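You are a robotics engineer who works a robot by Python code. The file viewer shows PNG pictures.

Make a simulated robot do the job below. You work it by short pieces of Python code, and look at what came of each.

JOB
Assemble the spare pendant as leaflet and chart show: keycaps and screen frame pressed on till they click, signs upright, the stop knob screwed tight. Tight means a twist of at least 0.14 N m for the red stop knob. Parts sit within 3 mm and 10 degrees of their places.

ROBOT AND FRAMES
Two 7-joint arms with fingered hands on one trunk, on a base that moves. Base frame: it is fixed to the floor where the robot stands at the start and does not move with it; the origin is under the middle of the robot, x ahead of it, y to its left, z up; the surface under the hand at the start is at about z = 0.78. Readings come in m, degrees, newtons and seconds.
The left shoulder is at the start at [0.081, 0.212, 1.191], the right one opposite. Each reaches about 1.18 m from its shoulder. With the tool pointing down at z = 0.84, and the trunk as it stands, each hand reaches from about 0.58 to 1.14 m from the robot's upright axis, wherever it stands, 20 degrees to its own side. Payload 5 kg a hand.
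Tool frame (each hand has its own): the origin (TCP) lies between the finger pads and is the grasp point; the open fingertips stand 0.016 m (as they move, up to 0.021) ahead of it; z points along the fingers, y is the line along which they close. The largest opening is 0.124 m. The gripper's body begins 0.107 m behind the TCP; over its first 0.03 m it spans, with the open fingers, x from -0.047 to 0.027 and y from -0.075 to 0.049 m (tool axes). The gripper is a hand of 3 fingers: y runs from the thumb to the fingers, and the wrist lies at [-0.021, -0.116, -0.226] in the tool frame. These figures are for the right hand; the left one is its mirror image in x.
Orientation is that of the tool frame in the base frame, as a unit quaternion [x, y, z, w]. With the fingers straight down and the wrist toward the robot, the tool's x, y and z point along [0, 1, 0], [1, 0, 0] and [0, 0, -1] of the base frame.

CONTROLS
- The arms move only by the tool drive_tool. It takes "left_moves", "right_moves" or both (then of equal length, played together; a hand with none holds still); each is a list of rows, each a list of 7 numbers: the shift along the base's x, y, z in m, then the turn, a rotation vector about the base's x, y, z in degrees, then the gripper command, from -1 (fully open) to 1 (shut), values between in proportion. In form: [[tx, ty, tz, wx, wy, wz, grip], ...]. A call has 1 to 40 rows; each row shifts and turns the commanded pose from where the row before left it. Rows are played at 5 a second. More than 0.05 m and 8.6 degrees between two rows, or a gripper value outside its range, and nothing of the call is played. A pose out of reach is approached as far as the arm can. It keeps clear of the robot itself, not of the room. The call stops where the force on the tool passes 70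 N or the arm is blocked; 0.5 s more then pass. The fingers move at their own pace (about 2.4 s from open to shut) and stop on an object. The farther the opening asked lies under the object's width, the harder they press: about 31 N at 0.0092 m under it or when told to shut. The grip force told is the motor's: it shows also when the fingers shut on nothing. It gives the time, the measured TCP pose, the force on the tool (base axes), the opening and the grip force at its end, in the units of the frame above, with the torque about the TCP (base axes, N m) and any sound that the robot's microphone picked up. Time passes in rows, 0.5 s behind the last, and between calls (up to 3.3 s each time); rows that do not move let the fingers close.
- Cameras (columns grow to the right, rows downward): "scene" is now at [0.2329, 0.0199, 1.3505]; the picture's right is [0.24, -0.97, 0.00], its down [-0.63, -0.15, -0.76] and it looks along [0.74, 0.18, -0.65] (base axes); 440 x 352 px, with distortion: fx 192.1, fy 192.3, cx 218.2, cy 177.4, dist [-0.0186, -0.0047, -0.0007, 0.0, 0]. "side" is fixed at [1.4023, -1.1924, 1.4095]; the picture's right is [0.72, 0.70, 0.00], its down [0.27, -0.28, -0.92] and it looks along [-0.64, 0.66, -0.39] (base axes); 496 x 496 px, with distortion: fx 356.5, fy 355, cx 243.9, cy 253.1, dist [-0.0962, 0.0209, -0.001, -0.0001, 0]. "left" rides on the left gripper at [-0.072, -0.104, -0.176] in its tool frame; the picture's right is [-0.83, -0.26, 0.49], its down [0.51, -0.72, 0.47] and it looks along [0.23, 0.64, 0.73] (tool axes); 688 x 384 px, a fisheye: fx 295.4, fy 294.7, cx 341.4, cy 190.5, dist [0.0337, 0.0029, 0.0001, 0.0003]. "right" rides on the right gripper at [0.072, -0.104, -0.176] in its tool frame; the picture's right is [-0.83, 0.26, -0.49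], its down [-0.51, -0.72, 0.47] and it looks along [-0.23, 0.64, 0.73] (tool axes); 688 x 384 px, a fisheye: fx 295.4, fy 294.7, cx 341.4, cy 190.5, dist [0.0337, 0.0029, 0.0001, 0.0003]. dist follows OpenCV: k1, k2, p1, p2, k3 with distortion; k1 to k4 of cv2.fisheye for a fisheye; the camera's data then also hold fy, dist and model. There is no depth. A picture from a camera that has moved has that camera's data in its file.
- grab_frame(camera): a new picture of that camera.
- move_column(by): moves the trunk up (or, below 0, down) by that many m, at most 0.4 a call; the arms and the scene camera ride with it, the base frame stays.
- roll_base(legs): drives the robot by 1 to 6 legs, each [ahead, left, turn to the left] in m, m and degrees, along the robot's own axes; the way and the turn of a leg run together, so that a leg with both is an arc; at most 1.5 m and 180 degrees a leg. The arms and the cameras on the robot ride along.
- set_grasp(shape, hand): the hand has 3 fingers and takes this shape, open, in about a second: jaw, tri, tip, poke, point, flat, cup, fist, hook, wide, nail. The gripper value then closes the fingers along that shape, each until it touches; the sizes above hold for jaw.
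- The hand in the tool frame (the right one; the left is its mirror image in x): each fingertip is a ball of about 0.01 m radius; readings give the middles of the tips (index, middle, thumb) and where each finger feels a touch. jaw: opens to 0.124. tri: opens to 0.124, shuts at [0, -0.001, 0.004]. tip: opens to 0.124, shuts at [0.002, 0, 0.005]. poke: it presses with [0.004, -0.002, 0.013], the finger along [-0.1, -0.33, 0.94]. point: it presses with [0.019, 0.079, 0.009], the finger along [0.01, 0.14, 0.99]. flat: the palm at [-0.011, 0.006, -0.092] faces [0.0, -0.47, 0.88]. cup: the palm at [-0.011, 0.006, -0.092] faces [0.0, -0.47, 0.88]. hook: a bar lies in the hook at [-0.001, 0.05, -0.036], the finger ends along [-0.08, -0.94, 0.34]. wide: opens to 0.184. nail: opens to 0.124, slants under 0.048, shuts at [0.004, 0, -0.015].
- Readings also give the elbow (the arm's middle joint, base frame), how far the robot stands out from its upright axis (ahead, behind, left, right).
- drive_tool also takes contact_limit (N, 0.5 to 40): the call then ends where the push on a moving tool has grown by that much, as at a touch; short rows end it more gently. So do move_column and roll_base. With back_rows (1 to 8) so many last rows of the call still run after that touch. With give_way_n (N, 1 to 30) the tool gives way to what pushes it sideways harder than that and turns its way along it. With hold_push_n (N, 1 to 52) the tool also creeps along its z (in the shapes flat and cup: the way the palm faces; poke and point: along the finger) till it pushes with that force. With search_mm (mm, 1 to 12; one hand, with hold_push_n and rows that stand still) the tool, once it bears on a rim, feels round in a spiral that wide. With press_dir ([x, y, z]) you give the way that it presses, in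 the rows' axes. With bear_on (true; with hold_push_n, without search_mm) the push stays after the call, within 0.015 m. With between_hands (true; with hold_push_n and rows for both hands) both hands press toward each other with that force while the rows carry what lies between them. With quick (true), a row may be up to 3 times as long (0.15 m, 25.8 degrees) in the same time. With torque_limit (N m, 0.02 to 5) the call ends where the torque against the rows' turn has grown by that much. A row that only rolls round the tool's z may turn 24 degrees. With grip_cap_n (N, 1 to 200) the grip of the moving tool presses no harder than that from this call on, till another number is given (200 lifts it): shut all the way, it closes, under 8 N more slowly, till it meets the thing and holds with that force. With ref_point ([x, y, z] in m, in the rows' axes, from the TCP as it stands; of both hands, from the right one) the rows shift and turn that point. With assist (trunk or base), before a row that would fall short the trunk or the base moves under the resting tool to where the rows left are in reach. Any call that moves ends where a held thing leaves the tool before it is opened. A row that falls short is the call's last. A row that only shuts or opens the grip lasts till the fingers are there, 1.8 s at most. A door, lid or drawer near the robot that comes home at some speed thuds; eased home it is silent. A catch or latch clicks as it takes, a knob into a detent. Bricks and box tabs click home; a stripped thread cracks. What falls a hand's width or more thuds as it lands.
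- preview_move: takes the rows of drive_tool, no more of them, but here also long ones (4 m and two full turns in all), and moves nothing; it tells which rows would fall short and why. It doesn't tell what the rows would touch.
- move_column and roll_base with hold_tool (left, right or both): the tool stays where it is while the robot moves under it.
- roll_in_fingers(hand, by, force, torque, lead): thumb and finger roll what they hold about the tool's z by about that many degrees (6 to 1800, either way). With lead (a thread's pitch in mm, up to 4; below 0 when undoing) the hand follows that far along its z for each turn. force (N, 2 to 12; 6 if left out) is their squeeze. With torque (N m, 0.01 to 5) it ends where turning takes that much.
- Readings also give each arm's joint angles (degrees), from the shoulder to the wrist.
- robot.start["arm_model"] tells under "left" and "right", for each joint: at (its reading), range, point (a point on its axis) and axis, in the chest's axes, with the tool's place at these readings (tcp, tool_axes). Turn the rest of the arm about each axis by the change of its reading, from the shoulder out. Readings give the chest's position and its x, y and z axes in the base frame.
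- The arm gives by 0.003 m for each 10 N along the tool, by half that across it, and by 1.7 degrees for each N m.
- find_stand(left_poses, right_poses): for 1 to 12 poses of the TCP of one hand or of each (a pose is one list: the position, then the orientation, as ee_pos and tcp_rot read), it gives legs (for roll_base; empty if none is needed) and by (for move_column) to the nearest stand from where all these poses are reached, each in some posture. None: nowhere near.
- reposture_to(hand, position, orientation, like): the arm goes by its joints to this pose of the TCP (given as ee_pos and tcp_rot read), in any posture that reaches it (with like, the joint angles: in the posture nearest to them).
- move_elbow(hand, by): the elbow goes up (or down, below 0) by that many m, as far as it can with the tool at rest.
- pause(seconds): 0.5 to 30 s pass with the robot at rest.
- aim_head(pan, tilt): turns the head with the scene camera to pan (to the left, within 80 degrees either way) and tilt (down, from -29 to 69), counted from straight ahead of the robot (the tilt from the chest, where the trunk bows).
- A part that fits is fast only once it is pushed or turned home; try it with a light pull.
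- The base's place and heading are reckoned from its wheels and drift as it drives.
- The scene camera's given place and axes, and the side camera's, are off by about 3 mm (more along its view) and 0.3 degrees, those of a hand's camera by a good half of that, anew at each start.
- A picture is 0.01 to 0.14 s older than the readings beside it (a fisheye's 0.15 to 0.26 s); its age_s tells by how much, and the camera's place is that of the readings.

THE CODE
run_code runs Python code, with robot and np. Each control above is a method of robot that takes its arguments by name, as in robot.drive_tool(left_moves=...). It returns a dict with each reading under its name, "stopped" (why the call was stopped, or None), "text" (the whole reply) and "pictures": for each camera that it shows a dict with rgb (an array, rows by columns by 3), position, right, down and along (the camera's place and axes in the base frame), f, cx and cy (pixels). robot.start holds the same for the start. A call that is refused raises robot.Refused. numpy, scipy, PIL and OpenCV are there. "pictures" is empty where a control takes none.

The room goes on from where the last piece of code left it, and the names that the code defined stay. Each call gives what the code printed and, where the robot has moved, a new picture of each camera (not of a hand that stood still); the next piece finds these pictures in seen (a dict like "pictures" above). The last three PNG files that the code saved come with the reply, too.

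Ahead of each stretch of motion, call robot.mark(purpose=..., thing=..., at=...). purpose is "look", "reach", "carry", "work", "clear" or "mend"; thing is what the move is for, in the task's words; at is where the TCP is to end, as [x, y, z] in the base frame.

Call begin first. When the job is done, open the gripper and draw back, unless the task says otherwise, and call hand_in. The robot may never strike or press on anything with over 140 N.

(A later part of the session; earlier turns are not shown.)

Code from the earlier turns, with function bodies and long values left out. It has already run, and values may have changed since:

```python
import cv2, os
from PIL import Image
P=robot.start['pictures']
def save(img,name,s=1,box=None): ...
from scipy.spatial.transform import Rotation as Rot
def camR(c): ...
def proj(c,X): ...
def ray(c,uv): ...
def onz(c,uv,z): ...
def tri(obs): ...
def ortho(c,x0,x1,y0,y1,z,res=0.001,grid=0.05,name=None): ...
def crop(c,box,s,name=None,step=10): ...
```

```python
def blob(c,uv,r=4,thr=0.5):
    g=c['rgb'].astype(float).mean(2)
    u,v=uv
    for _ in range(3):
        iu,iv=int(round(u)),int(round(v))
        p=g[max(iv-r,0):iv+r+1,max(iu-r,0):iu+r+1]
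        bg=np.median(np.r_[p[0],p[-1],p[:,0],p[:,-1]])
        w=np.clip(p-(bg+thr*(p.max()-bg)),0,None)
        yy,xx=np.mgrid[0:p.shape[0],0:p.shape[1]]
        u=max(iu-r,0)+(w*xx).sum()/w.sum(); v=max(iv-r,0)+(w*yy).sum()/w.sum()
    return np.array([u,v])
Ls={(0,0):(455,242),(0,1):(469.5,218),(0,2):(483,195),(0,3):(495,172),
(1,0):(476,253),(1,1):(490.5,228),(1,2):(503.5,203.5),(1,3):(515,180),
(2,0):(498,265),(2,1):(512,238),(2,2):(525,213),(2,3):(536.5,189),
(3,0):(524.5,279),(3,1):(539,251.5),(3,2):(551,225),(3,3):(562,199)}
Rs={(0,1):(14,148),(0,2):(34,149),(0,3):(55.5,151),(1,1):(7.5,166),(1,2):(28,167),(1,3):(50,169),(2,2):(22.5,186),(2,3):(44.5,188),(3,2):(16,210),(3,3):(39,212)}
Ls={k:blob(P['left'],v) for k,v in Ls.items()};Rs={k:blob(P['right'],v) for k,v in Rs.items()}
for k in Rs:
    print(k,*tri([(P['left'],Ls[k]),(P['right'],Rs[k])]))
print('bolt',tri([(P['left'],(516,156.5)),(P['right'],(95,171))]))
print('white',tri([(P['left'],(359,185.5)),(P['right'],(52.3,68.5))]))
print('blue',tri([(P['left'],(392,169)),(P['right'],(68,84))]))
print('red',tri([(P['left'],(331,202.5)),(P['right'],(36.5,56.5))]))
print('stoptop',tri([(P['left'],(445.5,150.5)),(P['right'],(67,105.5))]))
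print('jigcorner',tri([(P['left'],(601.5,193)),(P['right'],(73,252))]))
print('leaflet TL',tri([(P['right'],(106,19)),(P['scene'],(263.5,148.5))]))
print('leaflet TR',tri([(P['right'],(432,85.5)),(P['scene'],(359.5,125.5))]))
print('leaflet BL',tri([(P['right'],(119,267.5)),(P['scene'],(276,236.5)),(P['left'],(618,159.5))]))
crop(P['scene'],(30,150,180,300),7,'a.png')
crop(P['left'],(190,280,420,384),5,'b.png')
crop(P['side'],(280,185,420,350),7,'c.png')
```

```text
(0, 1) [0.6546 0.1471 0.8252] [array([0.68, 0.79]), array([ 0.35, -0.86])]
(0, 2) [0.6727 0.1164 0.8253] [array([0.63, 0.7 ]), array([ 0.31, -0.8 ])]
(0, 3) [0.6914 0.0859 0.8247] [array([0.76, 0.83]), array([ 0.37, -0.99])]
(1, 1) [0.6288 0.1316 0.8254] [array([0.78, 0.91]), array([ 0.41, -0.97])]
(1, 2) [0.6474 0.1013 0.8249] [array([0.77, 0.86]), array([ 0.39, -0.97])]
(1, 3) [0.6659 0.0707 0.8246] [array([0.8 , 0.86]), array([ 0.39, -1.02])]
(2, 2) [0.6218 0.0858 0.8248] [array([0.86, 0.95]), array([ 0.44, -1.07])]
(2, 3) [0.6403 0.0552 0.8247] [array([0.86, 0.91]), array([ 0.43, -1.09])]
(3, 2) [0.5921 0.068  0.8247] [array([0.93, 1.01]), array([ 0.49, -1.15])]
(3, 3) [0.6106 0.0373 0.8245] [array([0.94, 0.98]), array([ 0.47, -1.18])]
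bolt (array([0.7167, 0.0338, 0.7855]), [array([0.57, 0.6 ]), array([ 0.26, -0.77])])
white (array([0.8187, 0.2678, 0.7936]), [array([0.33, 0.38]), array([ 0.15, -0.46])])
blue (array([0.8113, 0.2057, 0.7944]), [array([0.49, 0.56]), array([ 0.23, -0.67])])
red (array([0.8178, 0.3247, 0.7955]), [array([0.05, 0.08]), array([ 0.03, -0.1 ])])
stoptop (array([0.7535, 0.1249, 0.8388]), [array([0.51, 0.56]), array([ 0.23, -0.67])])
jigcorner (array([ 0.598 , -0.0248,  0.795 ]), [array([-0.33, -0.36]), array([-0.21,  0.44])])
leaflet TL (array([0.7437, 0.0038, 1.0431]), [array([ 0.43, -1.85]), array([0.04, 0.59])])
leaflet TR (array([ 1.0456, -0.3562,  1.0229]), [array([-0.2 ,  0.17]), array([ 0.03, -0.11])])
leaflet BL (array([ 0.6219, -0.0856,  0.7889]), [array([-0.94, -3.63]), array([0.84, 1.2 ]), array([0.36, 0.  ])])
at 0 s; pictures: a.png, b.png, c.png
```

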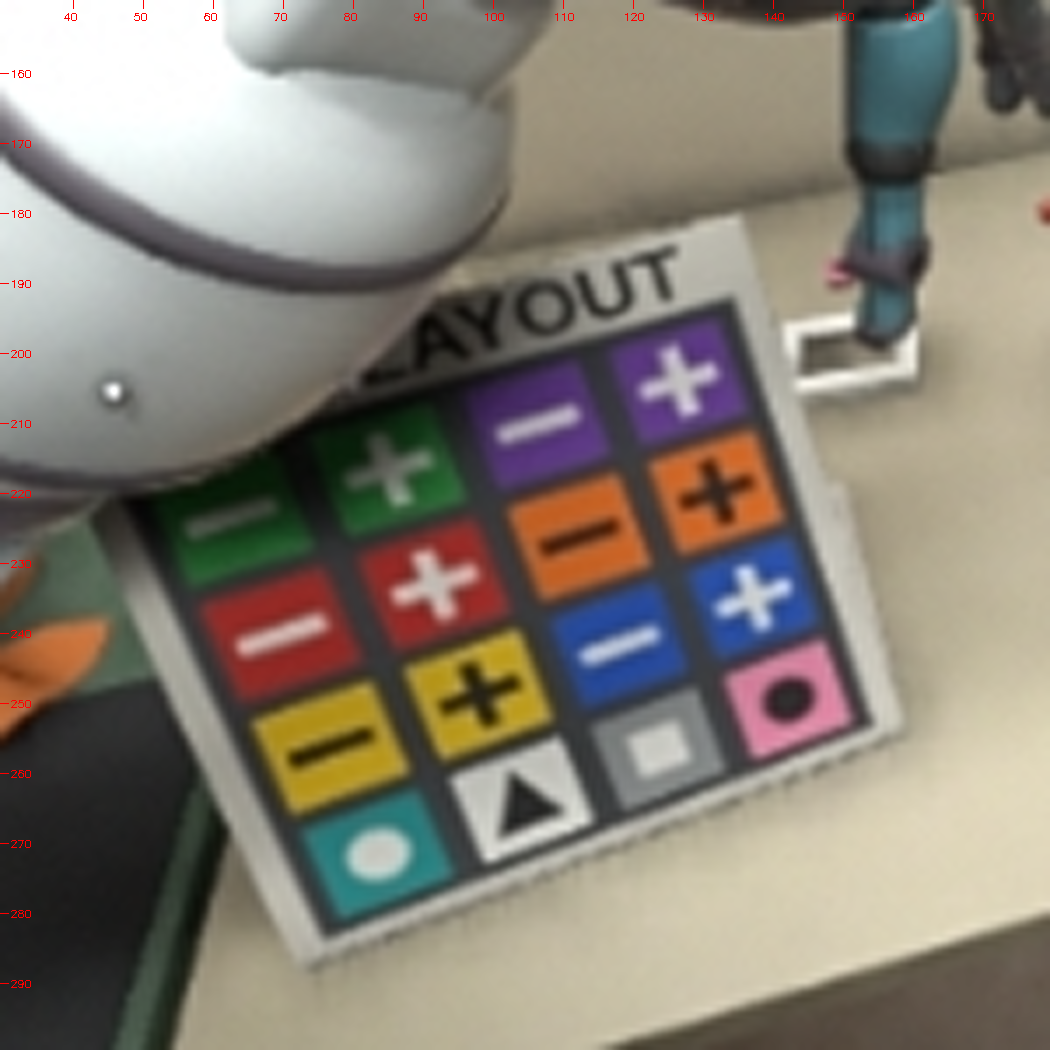

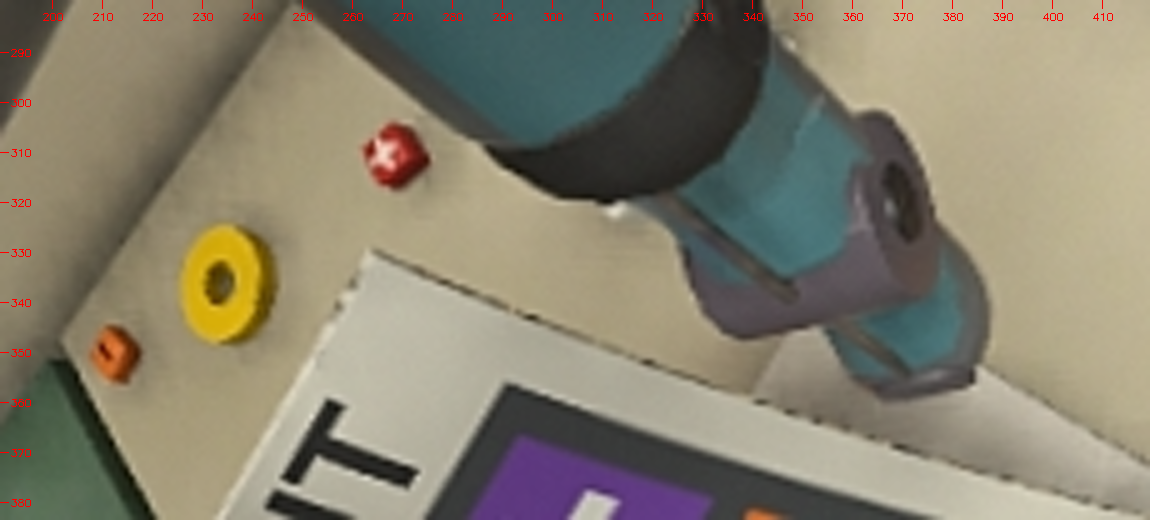

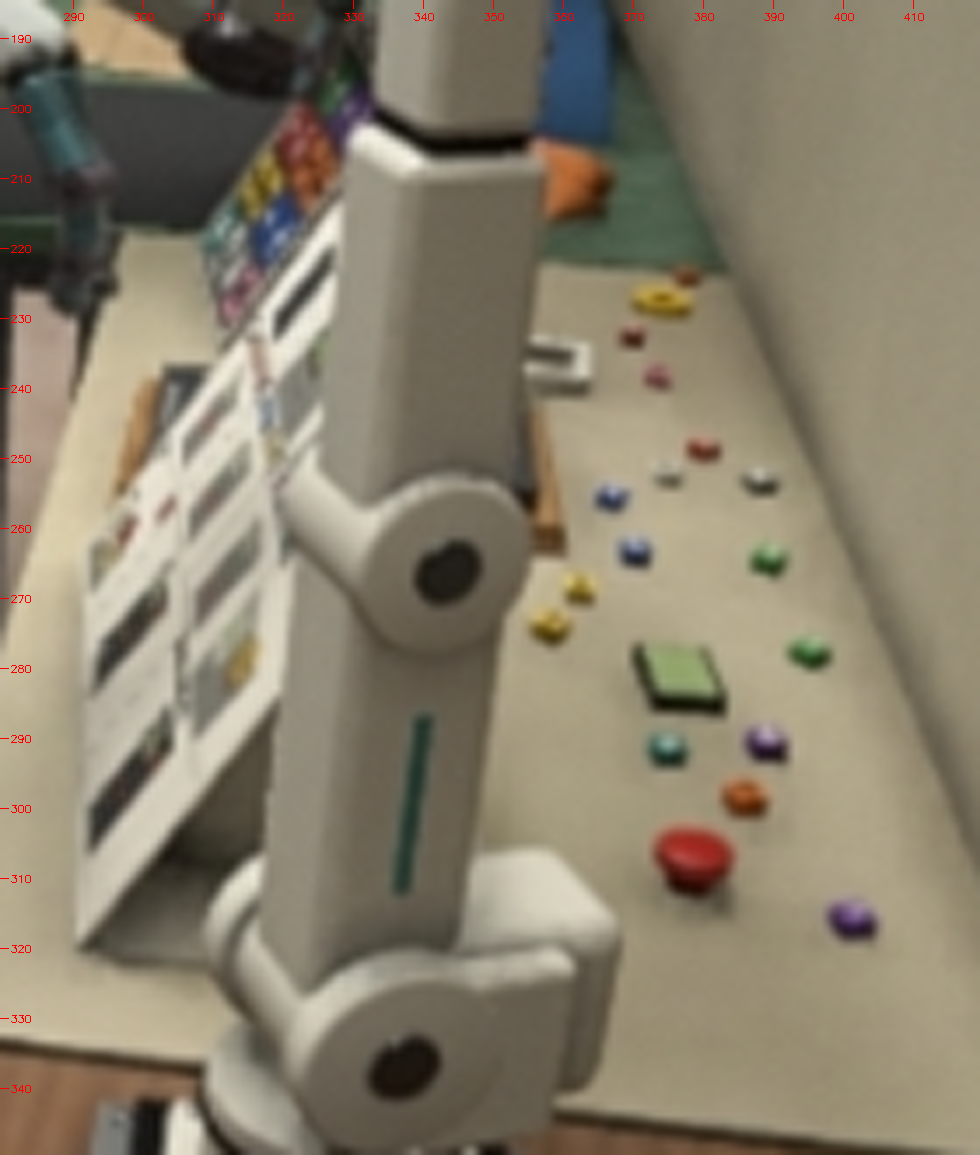

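```python
L=P['left'];S=P['side'];C=P['scene'];R_=P['right']
parts_px={
'purple-':((471,9.5),(401.3,315.8)),'knob':((493.5,11),(378.5,306)),'orange+':((468.7,33),(386,298.3)),'teal':((474.5,46.3),(374.8,291.5)),
'purple+':((450,47.7),(389,290.8)),'screen':((452,67.5),(376.5,280.5)),'green-':((410,81),(395.2,277.8)),'yellow+':((472,92),(358,274)),
'yellow-':((448.7,112),(362.2,268.3)),'green+':((380.3,124),(389.3,264.5)),'blue+':((415.7,131),(370.2,263.2)),'blue-':((393,170.3),(366.8,255.5)),
'white':((360,186.3),(375,252.5)),'gray':((338,175),(388,253)),'red-':((332.5,203),(380,248.7)),'red+':((268.5,310.7),(369.7,232.7)),
'ring':((234,336),(374,227)),'orange-':((212.5,350.3),(377.7,223.8))}
th=np.radians(30.8); A_=np.array([np.cos(th),np.sin(th),0]); L_=np.array([-np.sin(th),np.cos(th),0])
def tf(X): return np.array([X@A_,X@L_,X[2]])
est={}
for k,(a,b) in parts_px.items():
    X,r=tri([(L,a),(S,b)]); X2=onz(L,a,0.788 if k!='knob' else 0.805)
    est[k]=X2
    print(k,X,X2,tf(X2),r)
for k,(a,b) in {'pink':((149.3,188.5),(373.3,238.3)),'frame':((150.5,199.5),(356,235))}.items():
    X,r=tri([(C,a),(S,b)]);X2=onz(C,a,0.79);print(k,X,X2,tf(X2),r);est[k]=X
print('wall',[tf(onz(L,p,0.78)) for p in [(452,5),(400,72),(340,152),(247,282),(203,347)]])
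print('wall side',[tf(onz(S,p,0.78)) for p in [(383,224),(405,280),(420,316)]])
print('front',[tf(onz(L,p,0.78)) for p in [(572,343),(619,236)]])
X,r=tri([(L,(263.5,329.7)),(C,(135,180.5))]);print('chart TR',X,tf(X),r)
for p in [(158.5,254),(73.5,287.5),(150,219)]: X=onz(C,p,0.783);print('chart base',X,tf(X))
for p in [(499,130.5),(618,159.5)]: X=onz(L,p,0.782);print('leaflet base',X,tf(X))
for p in [(363,202)]: X=onz(C,p,0.782);print('leaflet BR',X,tf(X))
X,r=tri([(R_,(106,19)),(C,(263.5,148.5))]);print('leaflet TL',X,tf(X))
X,r=tri([(S,(290.5,319.5)),(C,(363,202))]);print('leaflet BR',X,tf(X),r)
for k in Ls: print(k,tf(onz(L,Ls[k],0.825)))
```

```text
purple- [ 1.1094 -0.1636  0.7895] [ 1.1174 -0.1649  0.788 ] [ 0.8753 -0.7138  0.788 ] [array([1.33, 0.63]), array([ 1.04, -0.48])]
knob [ 1.0371 -0.1797  0.8031] [ 1.0397 -0.1775  0.805 ] [ 0.8022 -0.6849  0.805 ] [array([1.62, 0.69]), array([ 1.15, -0.43])]
orange+ [ 1.0264 -0.0948  0.7913] [ 1.0353 -0.0968  0.788 ] [ 0.8397 -0.6133  0.788 ] [array([1.27, 0.59]), array([ 0.82, -0.36])]
teal [ 0.9757 -0.0739  0.7906] [ 0.9839 -0.0749  0.788 ] [ 0.8068 -0.5681  0.788 ] [array([1.68, 0.76]), array([ 1. , -0.4])]
purple+ [ 1.0119 -0.0348  0.7916] [ 1.0222 -0.0361  0.788 ] [ 0.8596 -0.5544  0.788 ] [array([1.63, 0.8 ]), array([ 0.98, -0.49])]
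screen [0.9461 0.0016 0.7961] [ 0.9612 -0.0012  0.788 ] [ 0.825  -0.4932  0.788 ] [array([1.88, 0.9 ]), array([ 0.99, -0.46])]
green- [0.9854 0.0831 0.7909] [0.9935 0.0834 0.788 ] [ 0.896  -0.4371  0.788 ] [array([1.34, 0.7 ]), array([ 0.7 , -0.42])]
yellow+ [0.8653 0.0108 0.7922] [0.8742 0.0104 0.788 ] [ 0.7562 -0.4387  0.788 ] [array([2.18, 0.98]), array([ 1.04, -0.36])]
yellow- [0.853  0.0692 0.7928] [0.8619 0.0693 0.788 ] [ 0.7758 -0.3818  0.788 ] [array([2.  , 0.95]), array([ 0.89, -0.36])]
green+ [0.9185 0.182  0.7932] [0.9285 0.1837 0.788 ] [ 0.8916 -0.3177  0.788 ] [array([1.51, 0.81]), array([ 0.67, -0.42])]
blue+ [0.8547 0.1363 0.7938] [0.8641 0.1371 0.788 ] [ 0.8124 -0.3247  0.788 ] [array([1.72, 0.87]), array([ 0.72, -0.35])]
blue- [0.8062 0.2036 0.7935] [0.8147 0.206  0.788 ] [ 0.8052 -0.2402  0.788 ] [array([1.95, 1.01]), array([ 0.74, -0.38])]
white [0.8154 0.2655 0.7916] [0.8219 0.2683 0.788 ] [ 0.8434 -0.1904  0.788 ] [array([1.62, 0.87]), array([ 0.6 , -0.36])]
gray [0.8632 0.2944 0.7942] [0.8724 0.2981 0.788 ] [ 0.902  -0.1906  0.788 ] [array([1.23, 0.67]), array([ 0.47, -0.33])]
red- [0.8137 0.321  0.7933] [0.8216 0.3253 0.788 ] [ 0.8723 -0.1413  0.788 ] [array([1.58, 0.85]), array([ 0.57, -0.38])]
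red+ [0.6813 0.4886 0.7955] [0.6882 0.4987 0.788 ] [0.8465 0.0759 0.788 ] [array([1.93, 1.03]), array([ 0.59, -0.42])]
ring [0.6618 0.5764 0.7996] [0.6687 0.5917 0.788 ] [0.8774 0.1658 0.788 ] [array([1.11, 0.57]), array([ 0.33, -0.26])]
orange- [0.6513 0.6437 0.7987] [0.6566 0.6589 0.788 ] [0.9014 0.2298 0.788 ] [array([0.61, 0.31]), array([ 0.18, -0.15])]
pink [0.7276 0.4345 0.7926] [0.7352 0.4413 0.79  ] [0.8575 0.0026 0.79  ] [array([0.43, 1.03]), array([ 0.68, -0.64])]
frame [0.6582 0.3864 0.8066] [0.6789 0.405  0.79  ] [0.7905 0.0003 0.79  ] [array([0.74, 1.74]), array([ 1.09, -0.97])]
wall [array([ 0.9472, -0.7474,  0.78  ]), array([ 0.9452, -0.4662,  0.78  ]), array([ 0.9433, -0.2362,  0.78  ]), array([0.9403, 0.0784, 0.78  ]), array([0.9373, 0.2562, 0.78  ])]
wall side [array([0.9263, 0.2797, 0.78  ]), array([ 0.9261, -0.4262,  0.78  ]), array([ 0.9302, -0.6854,  0.78  ])]
front [array([ 0.4562, -0.1449,  0.78  ]), array([ 0.4574, -0.2891,  0.78  ])]
chart TR [0.5789 0.3474 0.9851] [0.6751 0.002  0.9851] [array([-3.86,  0.65]), array([0.99, 0.66])]
chart base [0.4801 0.2712 0.783 ] [ 0.5513 -0.0129  0.783 ]
chart base [0.3318 0.4549 0.783 ] [0.5179 0.2209 0.783 ]
chart base [0.5961 0.3637 0.783 ] [0.6983 0.0072 0.783 ]
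leaflet base [0.7764 0.024  0.782 ] [ 0.6792 -0.3769  0.782 ]
leaflet base [ 0.6243 -0.09    0.782 ] [ 0.4902 -0.397   0.782 ]
leaflet BR [ 0.8715 -0.4239  0.782 ] [ 0.5316 -0.8104  0.782 ]
leaflet TL [0.7437 0.0038 1.0431] [ 0.6407 -0.3775  1.0431]
leaflet BR [ 0.8619 -0.4212  0.7876] [ 0.5246 -0.8031  0.7876] [array([ 1.1 , -0.22]), array([0.7 , 0.69])]
(0, 0) [ 0.6387 -0.1738  0.825 ]
(0, 1) [ 0.6389 -0.2095  0.825 ]
(0, 2) [ 0.6387 -0.2452  0.825 ]
(0, 3) [ 0.6392 -0.2809  0.825 ]
(1, 0) [ 0.6088 -0.1741  0.825 ]
(1, 1) [ 0.609  -0.2096  0.825 ]
(1, 2) [ 0.6093 -0.2451  0.825 ]
(1, 3) [ 0.6095 -0.2808  0.825 ]
(2, 0) [ 0.5792 -0.1741  0.825 ]
(2, 1) [ 0.5794 -0.2098  0.825 ]
(2, 2) [ 0.5795 -0.2452  0.825 ]
(2, 3) [ 0.5796 -0.281   0.825 ]
(3, 0) [ 0.5445 -0.1743  0.825 ]
(3, 1) [ 0.5447 -0.2099  0.825 ]
(3, 2) [ 0.5448 -0.2453  0.825 ]
(3, 3) [ 0.545  -0.2811  0.825 ]
at 0 s; pictures: none, as the robot has not moved
```

```python
import time
print([m for m in dir(robot) if not m.startswith('_')])
def W(a,l,z): return a*A_+l*L_+np.array([0,0,z])
def Ryaw(psi,lean=None):
    # tool z down, tool y at psi degrees to the left of the table's ahead axis
    t=th+np.radians(psi); y=np.array([np.cos(t),np.sin(t),0]); z=np.array([0,0,-1.]); x=np.cross(y,z)
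    R=np.stack([x,y,z],1)
    if lean is not None: R=Rot.from_rotvec(np.radians(lean)).as_matrix()@R
    return R
def quat(R): return Rot.from_matrix(R).as_quat()
r=robot.preview_move(right_moves=[[0.3,0.2,-0.1,0,0,60,-1]])
print(r)
print(robot.find_stand(right_poses=[list(W(0.875,-0.714,0.79))+list(quat(Ryaw(80))),list(W(0.58,-0.23,0.83))+list(quat(Ryaw(0)))]))
save(P['side']['rgb'],'a.png',4,(90,50,400,380))
save(P['scene']['rgb'],'b.png',3)
```

```text
['Refused', 'start']
{'stopped': None, 'text': 'right hand would fall short: row 1 (row 1: joint 7 at its end (1 is at the shoulder); short by 0.136 m and 22.0 degrees; another posture of the arm reaches the last pose; with assist the robot looks for a place from which the rows are in reach)\nright fingertips at the last pose, as now bent (base frame): [[1.001, -0.013, 0.928], [1.023, -0.025, 0.927], [0.937, -0.142, 0.93]]', 'right hand would fall short': 'row 1 (row 1: joint 7 at its end (1 is at the shoulder); short by 0.136 m and 22.0 degrees; another posture of the arm reaches the last pose; with assist the robot looks for a place from which the rows are in reach)', 'right fingertips at the last pose, as now bent (base frame)': [[1.001, -0.013, 0.928], [1.023, -0.025, 0.927], [0.937, -0.142, 0.93]], 'pictures': {}}
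{'stopped': None, 'text': 'legs: [[0.3, -0.15, 0.0], [0.0, 0.0, 15.0]]\nby: -0.1', 'legs': [[0.3, -0.15, 0.0], [0.0, 0.0, 15.0]], 'by': -0.1, 'pictures': {}}
at 0 s; pictures: scene, side, a.png, b.png
```

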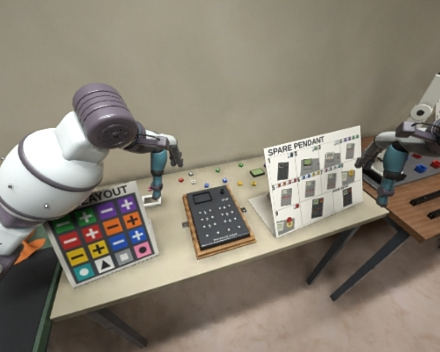

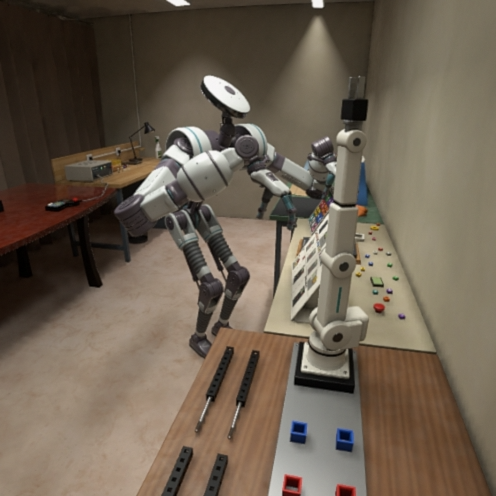

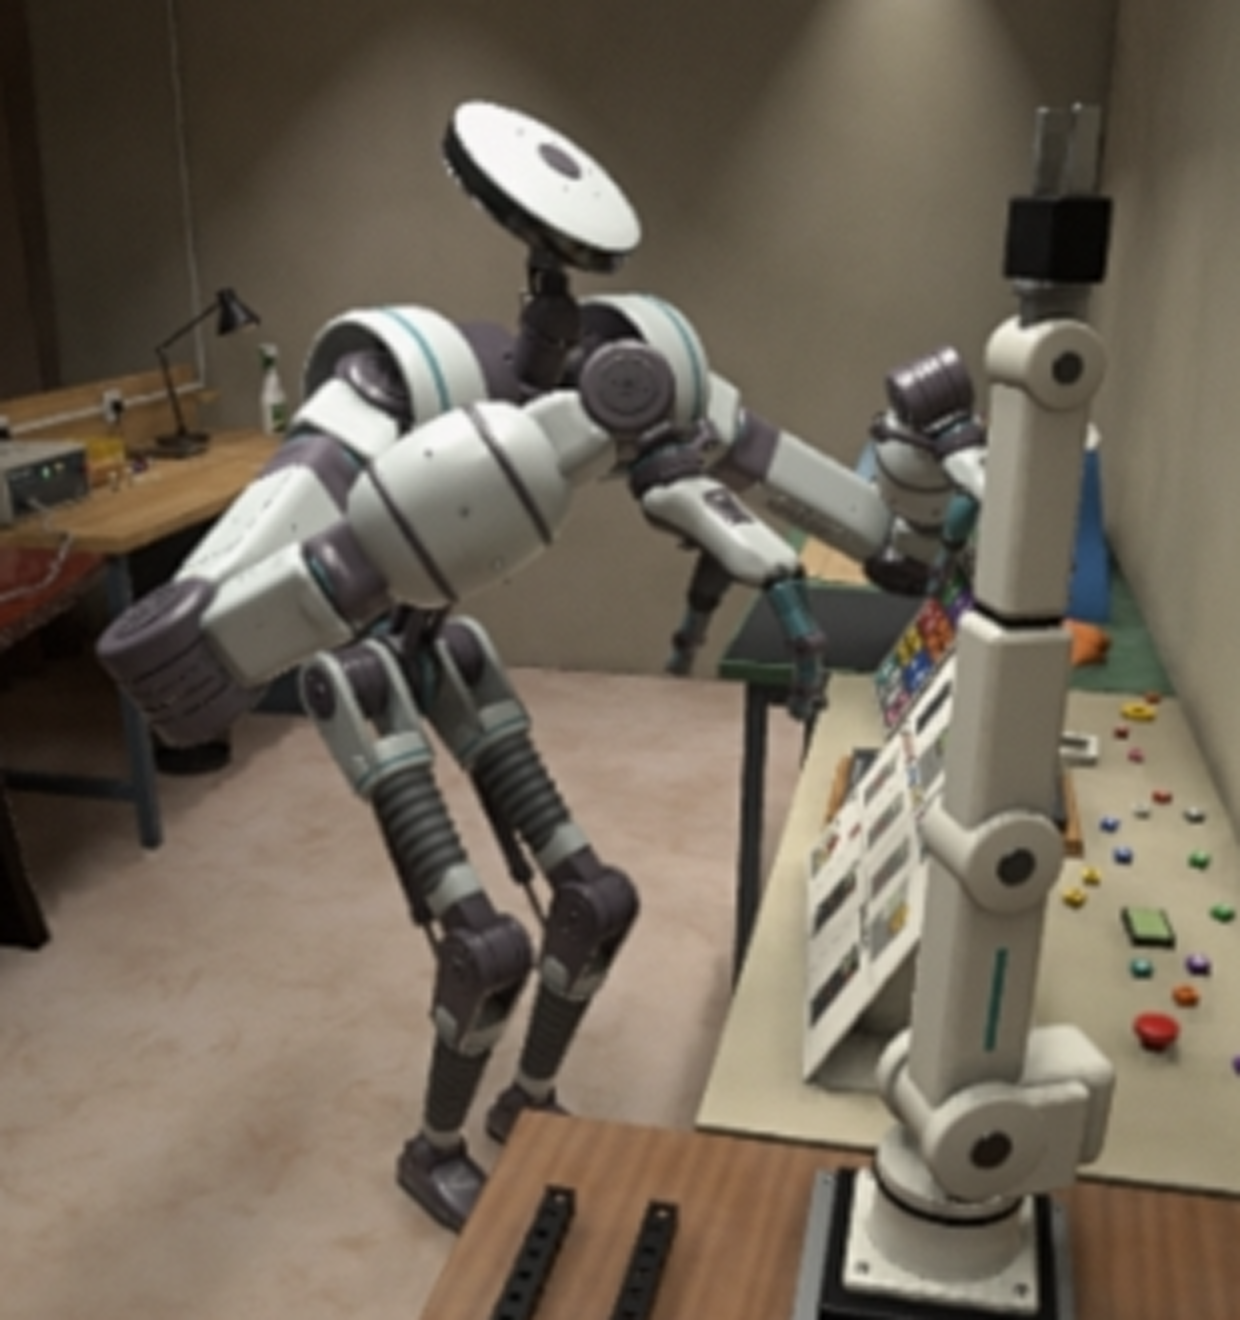

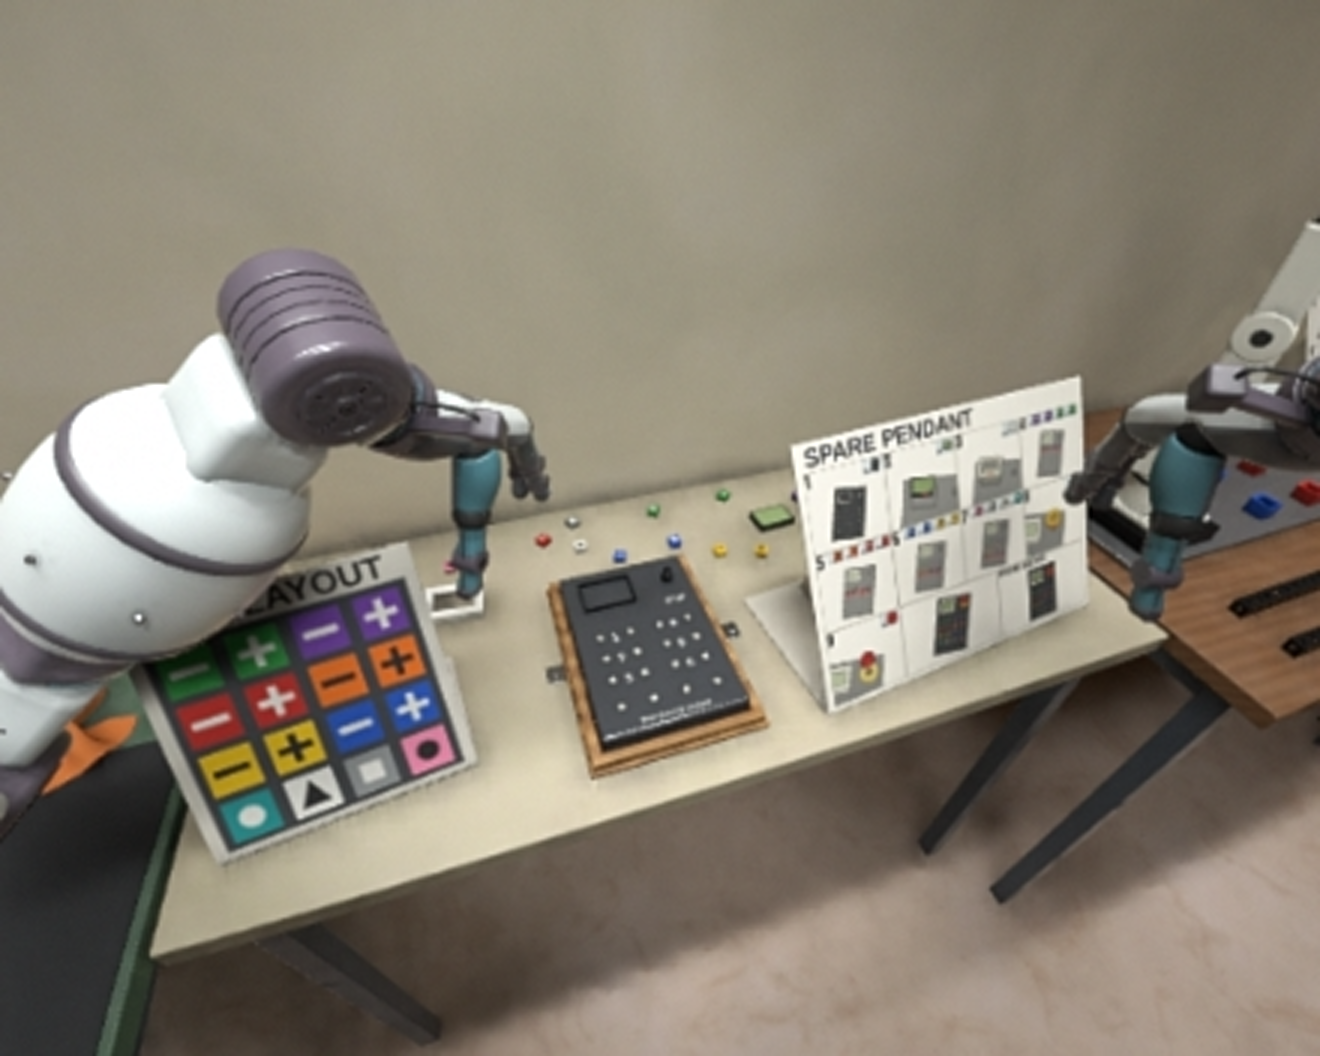

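```python
AM=robot.start['arm_model']
def rotm(ax,ang):
    x,y,z=ax;c=np.cos(ang);s=np.sin(ang);C_=1-c
    return np.array([[c+x*x*C_,x*y*C_-z*s,x*z*C_+y*s],[y*x*C_+z*s,c+y*y*C_,y*z*C_-x*s],[z*x*C_-y*s,z*y*C_+x*s,c+z*z*C_]])
MOD={}
for h in('left','right'):
    m=AM[h];ax=np.array(m['axis']);ax/=np.linalg.norm(ax,axis=1)[:,None]
    Rt=np.array(m['tool_axes']).T;U,_,Vt=np.linalg.svd(Rt);Rt=U@Vt
    MOD[h]=dict(at=np.array(m['at']),rng=np.array(m['range']),pt=np.array(m['point']),ax=ax,tcp=np.array(m['tcp']),Rt=Rt)
def fk(h,q,chest):
    m=MOD[h];Rc,pc=chest
    R=Rc.copy();t=pc.copy();pts=[];axs=[];Rs_=[]
    d=np.radians(np.asarray(q)-m['at'])
    for i in range(7):
        p=R@m['pt'][i]+t;pts.append(p);axs.append(R@m['ax'][i])
        R=R@rotm(m['ax'][i],d[i]);t=p-R@m['pt'][i];Rs_.append((R,t))
    return R@m['tcp']+t,R@m['Rt'],np.array(pts),np.array(axs),Rs_
def chest_of(r):
    Rc=np.array(r['chest axes']).T;U,_,Vt=np.linalg.svd(Rc)
    return U@Vt,np.array(r['chest position'])
st=robot.start;ch0=chest_of(st)
for h in('left','right'):
    p,R,pts,axs,_=fk(h,st[h+'_joint angles'],ch0);print(h,p,st[h+'_ee_pos']);print(pts);print(axs);print('in tool',(pts[5:]-p)@R,axs[6]@R)
def drawsph(im,c,X,r,s,col=(255,0,0),off=(0,0)):
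    X=np.asarray(X);d=X-c['position'];D=np.linalg.norm(d);d/=D
    if D<r*1.05: return
    e1=np.cross(d,[0,0,1.]);e1/=np.linalg.norm(e1);e2=np.cross(d,e1)
    t=np.linspace(0,2*np.pi,40);k=r/D
    pts=X-d*r*k+r*np.sqrt(1-k*k)*(np.cos(t)[:,None]*e1+np.sin(t)[:,None]*e2)
    uv=(proj(c,pts)-off+0.5)*s
    if np.abs(uv).max()<1e4: cv2.polylines(im,[uv.astype(np.int32)],True,col,1,cv2.LINE_AA)
def arm_spheres(pts,axs):
    sh,el,wr,w7=pts[1],pts[3],pts[5],pts[6]
    out=[]
    for t in(0.3,0.45,0.6,0.75,0.9): out.append((sh+(el-sh)*t,0.07))
    out.append((el,0.075))
    for t,r in((0.15,0.06),(0.3,0.06),(0.45,0.08),(0.55,0.085),(0.65,0.08),(0.8,0.055),(0.9,0.05)): out.append((el+(wr-el)*t,r))
    out.append((wr+axs[5]*0.025,0.048));out.append((wr-axs[5]*0.025,0.048));out.append((w7,0.045))
    return out
for cam,nm,s in((S,'a.png',3),(C,'b.png',3)):
    im=cv2.resize(cam['rgb'],None,fx=s,fy=s,interpolation=cv2.INTER_CUBIC)
    for h in('left','right'):
        p,R,pts,axs,_=fk(h,st[h+'_joint angles'],ch0)
        for X,r in arm_spheres(pts,axs): drawsph(im,cam,X,r,s)
        for t in st[h+'_fingertips']: drawsph(im,cam,p+R@np.array(t),0.01,s,(0,255,0))
        drawsph(im,cam,P[h]['position'],0.02,s,(0,0,255))
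    Image.fromarray(im[150:1150,250:1250] if cam is S else im).save(nm)
```

```text
left [0.6061 0.2545 0.9916] [0.6054, 0.2542, 0.9922]
[[0.081  0.1277 1.1913]
 [0.081  0.2115 1.1913]
 [0.1345 0.3213 1.1159]
 [0.2921 0.5697 0.952 ]
 [0.378  0.4849 1.0338]
 [0.4907 0.2757 1.2172]
 [0.5237 0.2757 1.1733]]
[[ 0.     -1.      0.    ]
 [ 0.8159  0.      0.5782]
 [-0.3725 -0.7649  0.5256]
 [ 0.1446 -0.6072 -0.7813]
 [-0.3754  0.6969 -0.6111]
 [-0.5773 -0.6916 -0.4341]
 [-0.6004 -0.0009  0.7997]]
in tool [[ 0.0214 -0.1158 -0.2254]
 [ 0.0214 -0.0827 -0.1815]] [-0.     -0.6019 -0.7986]
right [ 0.6732 -0.2796  1.0323] [0.6726, -0.2797, 1.0329]
[[ 0.081  -0.1282  1.1913]
 [ 0.081  -0.2119  1.1913]
 [ 0.1417 -0.3328  1.1433]
 [ 0.3148 -0.6042  1.0444]
 [ 0.4132 -0.5198  1.111 ]
 [ 0.5572 -0.3009  1.2577]
 [ 0.5903 -0.3009  1.2138]]
[[ 0.     -1.      0.    ]
 [-0.6208  0.     -0.784 ]
 [ 0.4224 -0.8425 -0.3345]
 [-0.205  -0.4482  0.8701]
 [ 0.4795  0.7289  0.4886]
 [-0.5848  0.6805 -0.4415]
 [ 0.6025 -0.0001 -0.7981]]
in tool [[-0.0212 -0.1158 -0.2254]
 [-0.0213 -0.0827 -0.1816]] [-0.      0.6018  0.7986]
at 0 s; pictures: a.png, b.png
```

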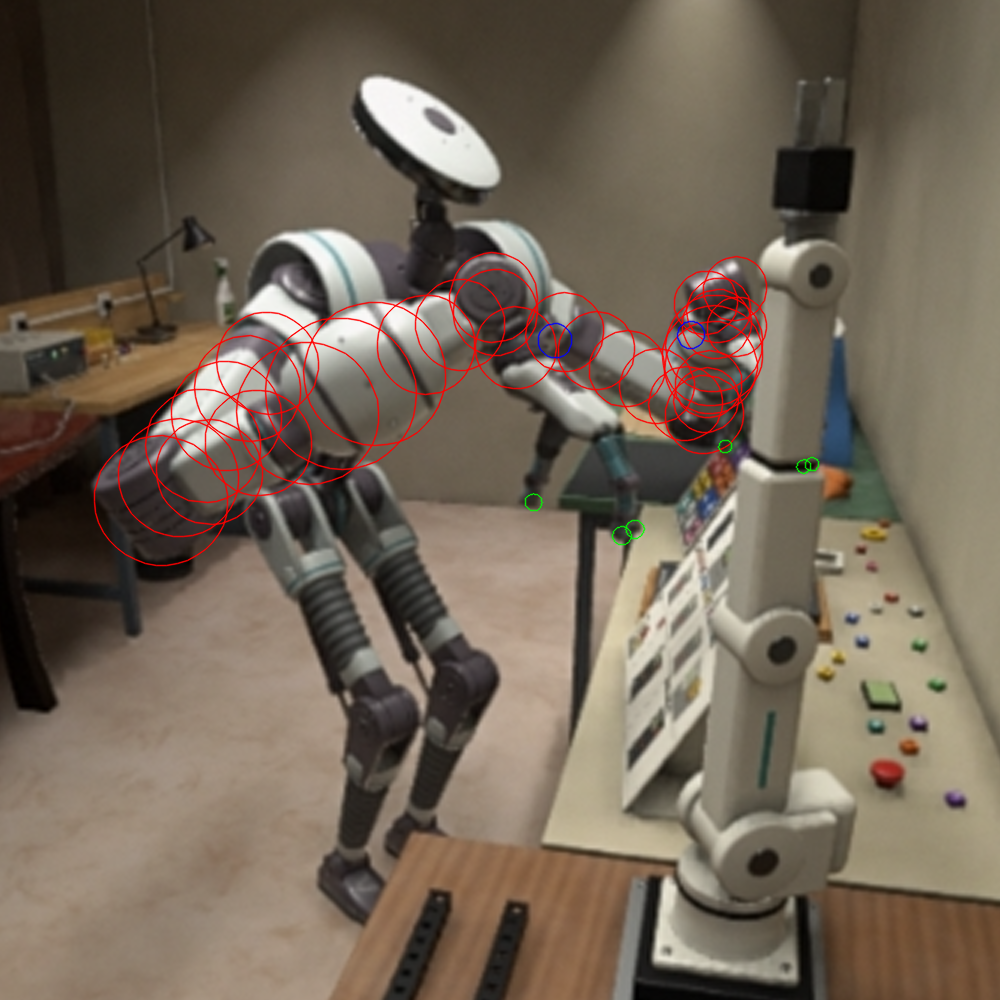

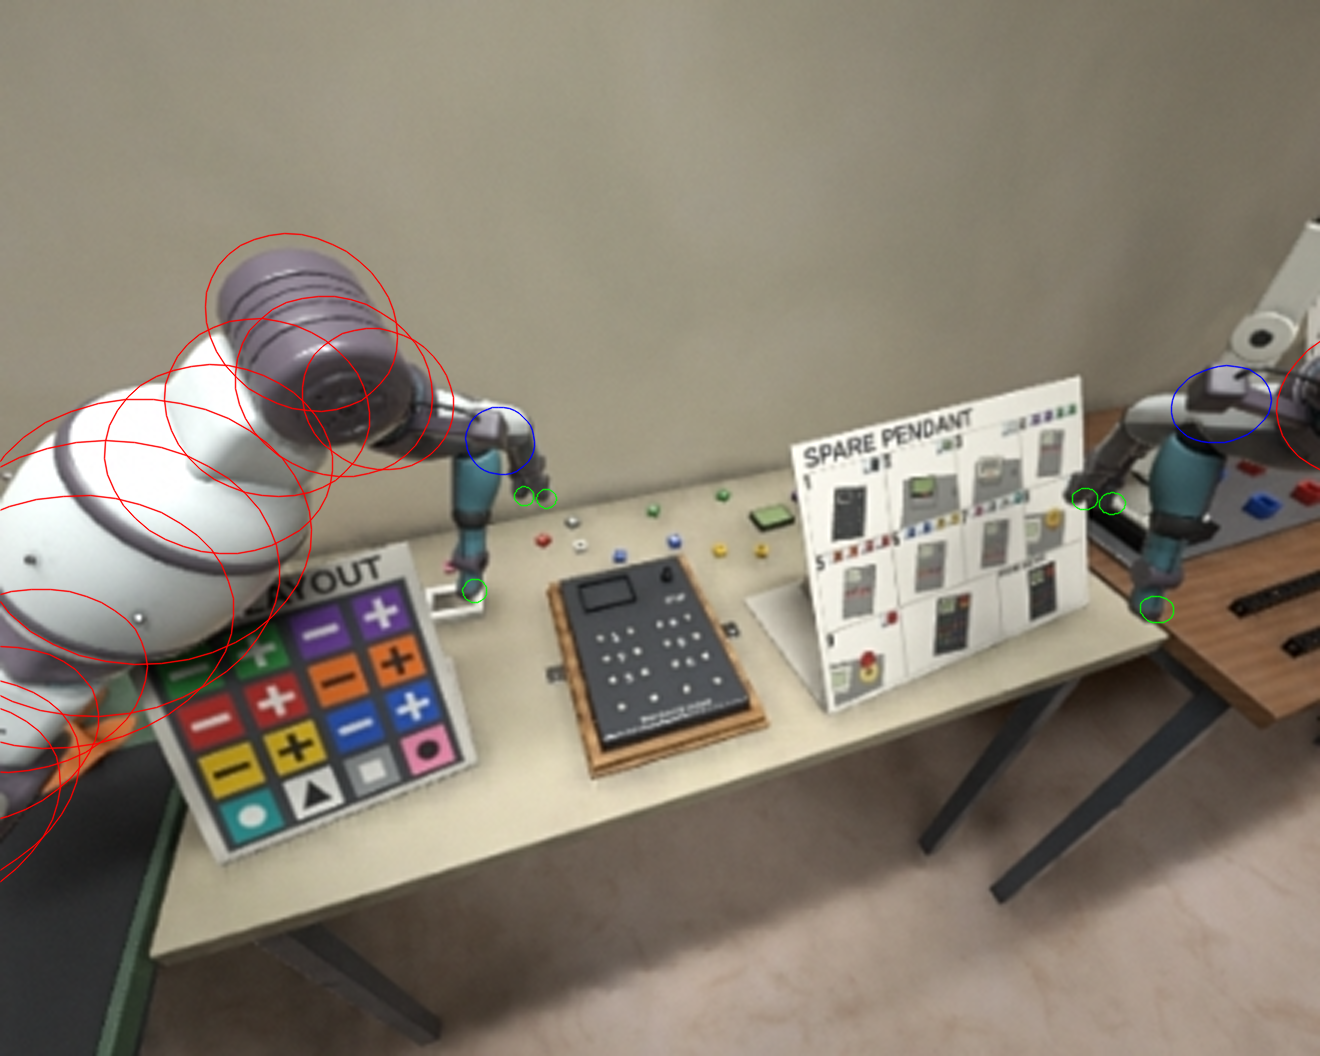

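```python
def orthoT(c,ac,lc,z,half,res,grid=None):
    n=int(2*half/res)
    aa=ac+half-(np.arange(n)+0.5)*res; ll=lc+half-(np.arange(n)+0.5)*res
    Aa,Ll=np.meshgrid(aa,ll,indexing='ij')
    X=Aa[...,None]*A_+Ll[...,None]*L_+np.array([0,0,z])
    uv=proj(c,X).astype(np.float32)
    im=cv2.remap(np.ascontiguousarray(c['rgb']),uv[...,0],uv[...,1],cv2.INTER_LANCZOS4)
    if grid:
        ov=im.copy()
        for g in np.arange(np.ceil((ac-half)/grid),(ac+half)/grid)*grid:
            r=int((ac+half-g)/res);cv2.line(ov,(0,r),(n,r),(0,255,255),1)
        for g in np.arange(np.ceil((lc-half)/grid),(lc+half)/grid)*grid:
            r=int((lc+half-g)/res);cv2.line(ov,(r,0),(r,n),(0,255,255),1)
        im=cv2.addWeighted(im,0.7,ov,0.3,0)
        for g in np.arange(np.ceil((ac-half)/grid),(ac+half)/grid)*grid:
            r=int((ac+half-g)/res);cv2.putText(im,'%.3f'%g,(2,r-2),0,0.35,(255,0,0),1)
        for g in np.arange(np.ceil((lc-half)/grid),(lc+half)/grid)*grid:
            r=int((lc+half-g)/res);cv2.putText(im,'%.3f'%g,(r+2,10),0,0.35,(255,0,0),1)
    return im
def tile(ims,nc,name):
    h=max(i.shape[0] for i in ims);w=max(i.shape[1] for i in ims)
    nr=(len(ims)+nc-1)//nc;out=np.zeros((nr*h,nc*w,3),np.uint8)
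    for k,i in enumerate(ims): out[k//nc*h:k//nc*h+i.shape[0],k%nc*w:k%nc*w+i.shape[1]]=i
    Image.fromarray(out).save(name)
ims=[]
for k,(a,b) in parts_px.items():
    X=tf(onz(L,a,0.789));half=0.025 if k not in('screen','knob','ring') else 0.05
    im=orthoT(L,X[0],X[1],0.793,half,half/125);cv2.putText(im,k,(3,15),0,0.5,(255,0,0),1);ims.append(im)
for k,p in(('gray',(64,51)),('white',(52.5,70)),('red-',(37,58.5)),('blue-',(68.5,85.5))):
    X=tf(onz(R_,p,0.789));im=orthoT(R_,X[0],X[1],0.793,0.025,0.0002);cv2.putText(im,k+' R',(3,15),0,0.5,(255,0,0),1);ims.append(im)
tile(ims,6,'a.png')
Image.fromarray(orthoT(L,0.66,-0.23,0.82,0.16,0.0003,0.02)).save('b.png')
Image.fromarray(np.hstack([orthoT(C,0.78,0.0,0.795,0.1,0.0004,0.02),orthoT(S,0.78,0.0,0.795,0.1,0.0004,0.02),orthoT(L,0.78,0.0,0.795,0.1,0.0004,0.02)])).save('c.png')
```

```text
at 0 s; pictures: a.png, b.png, c.png
```

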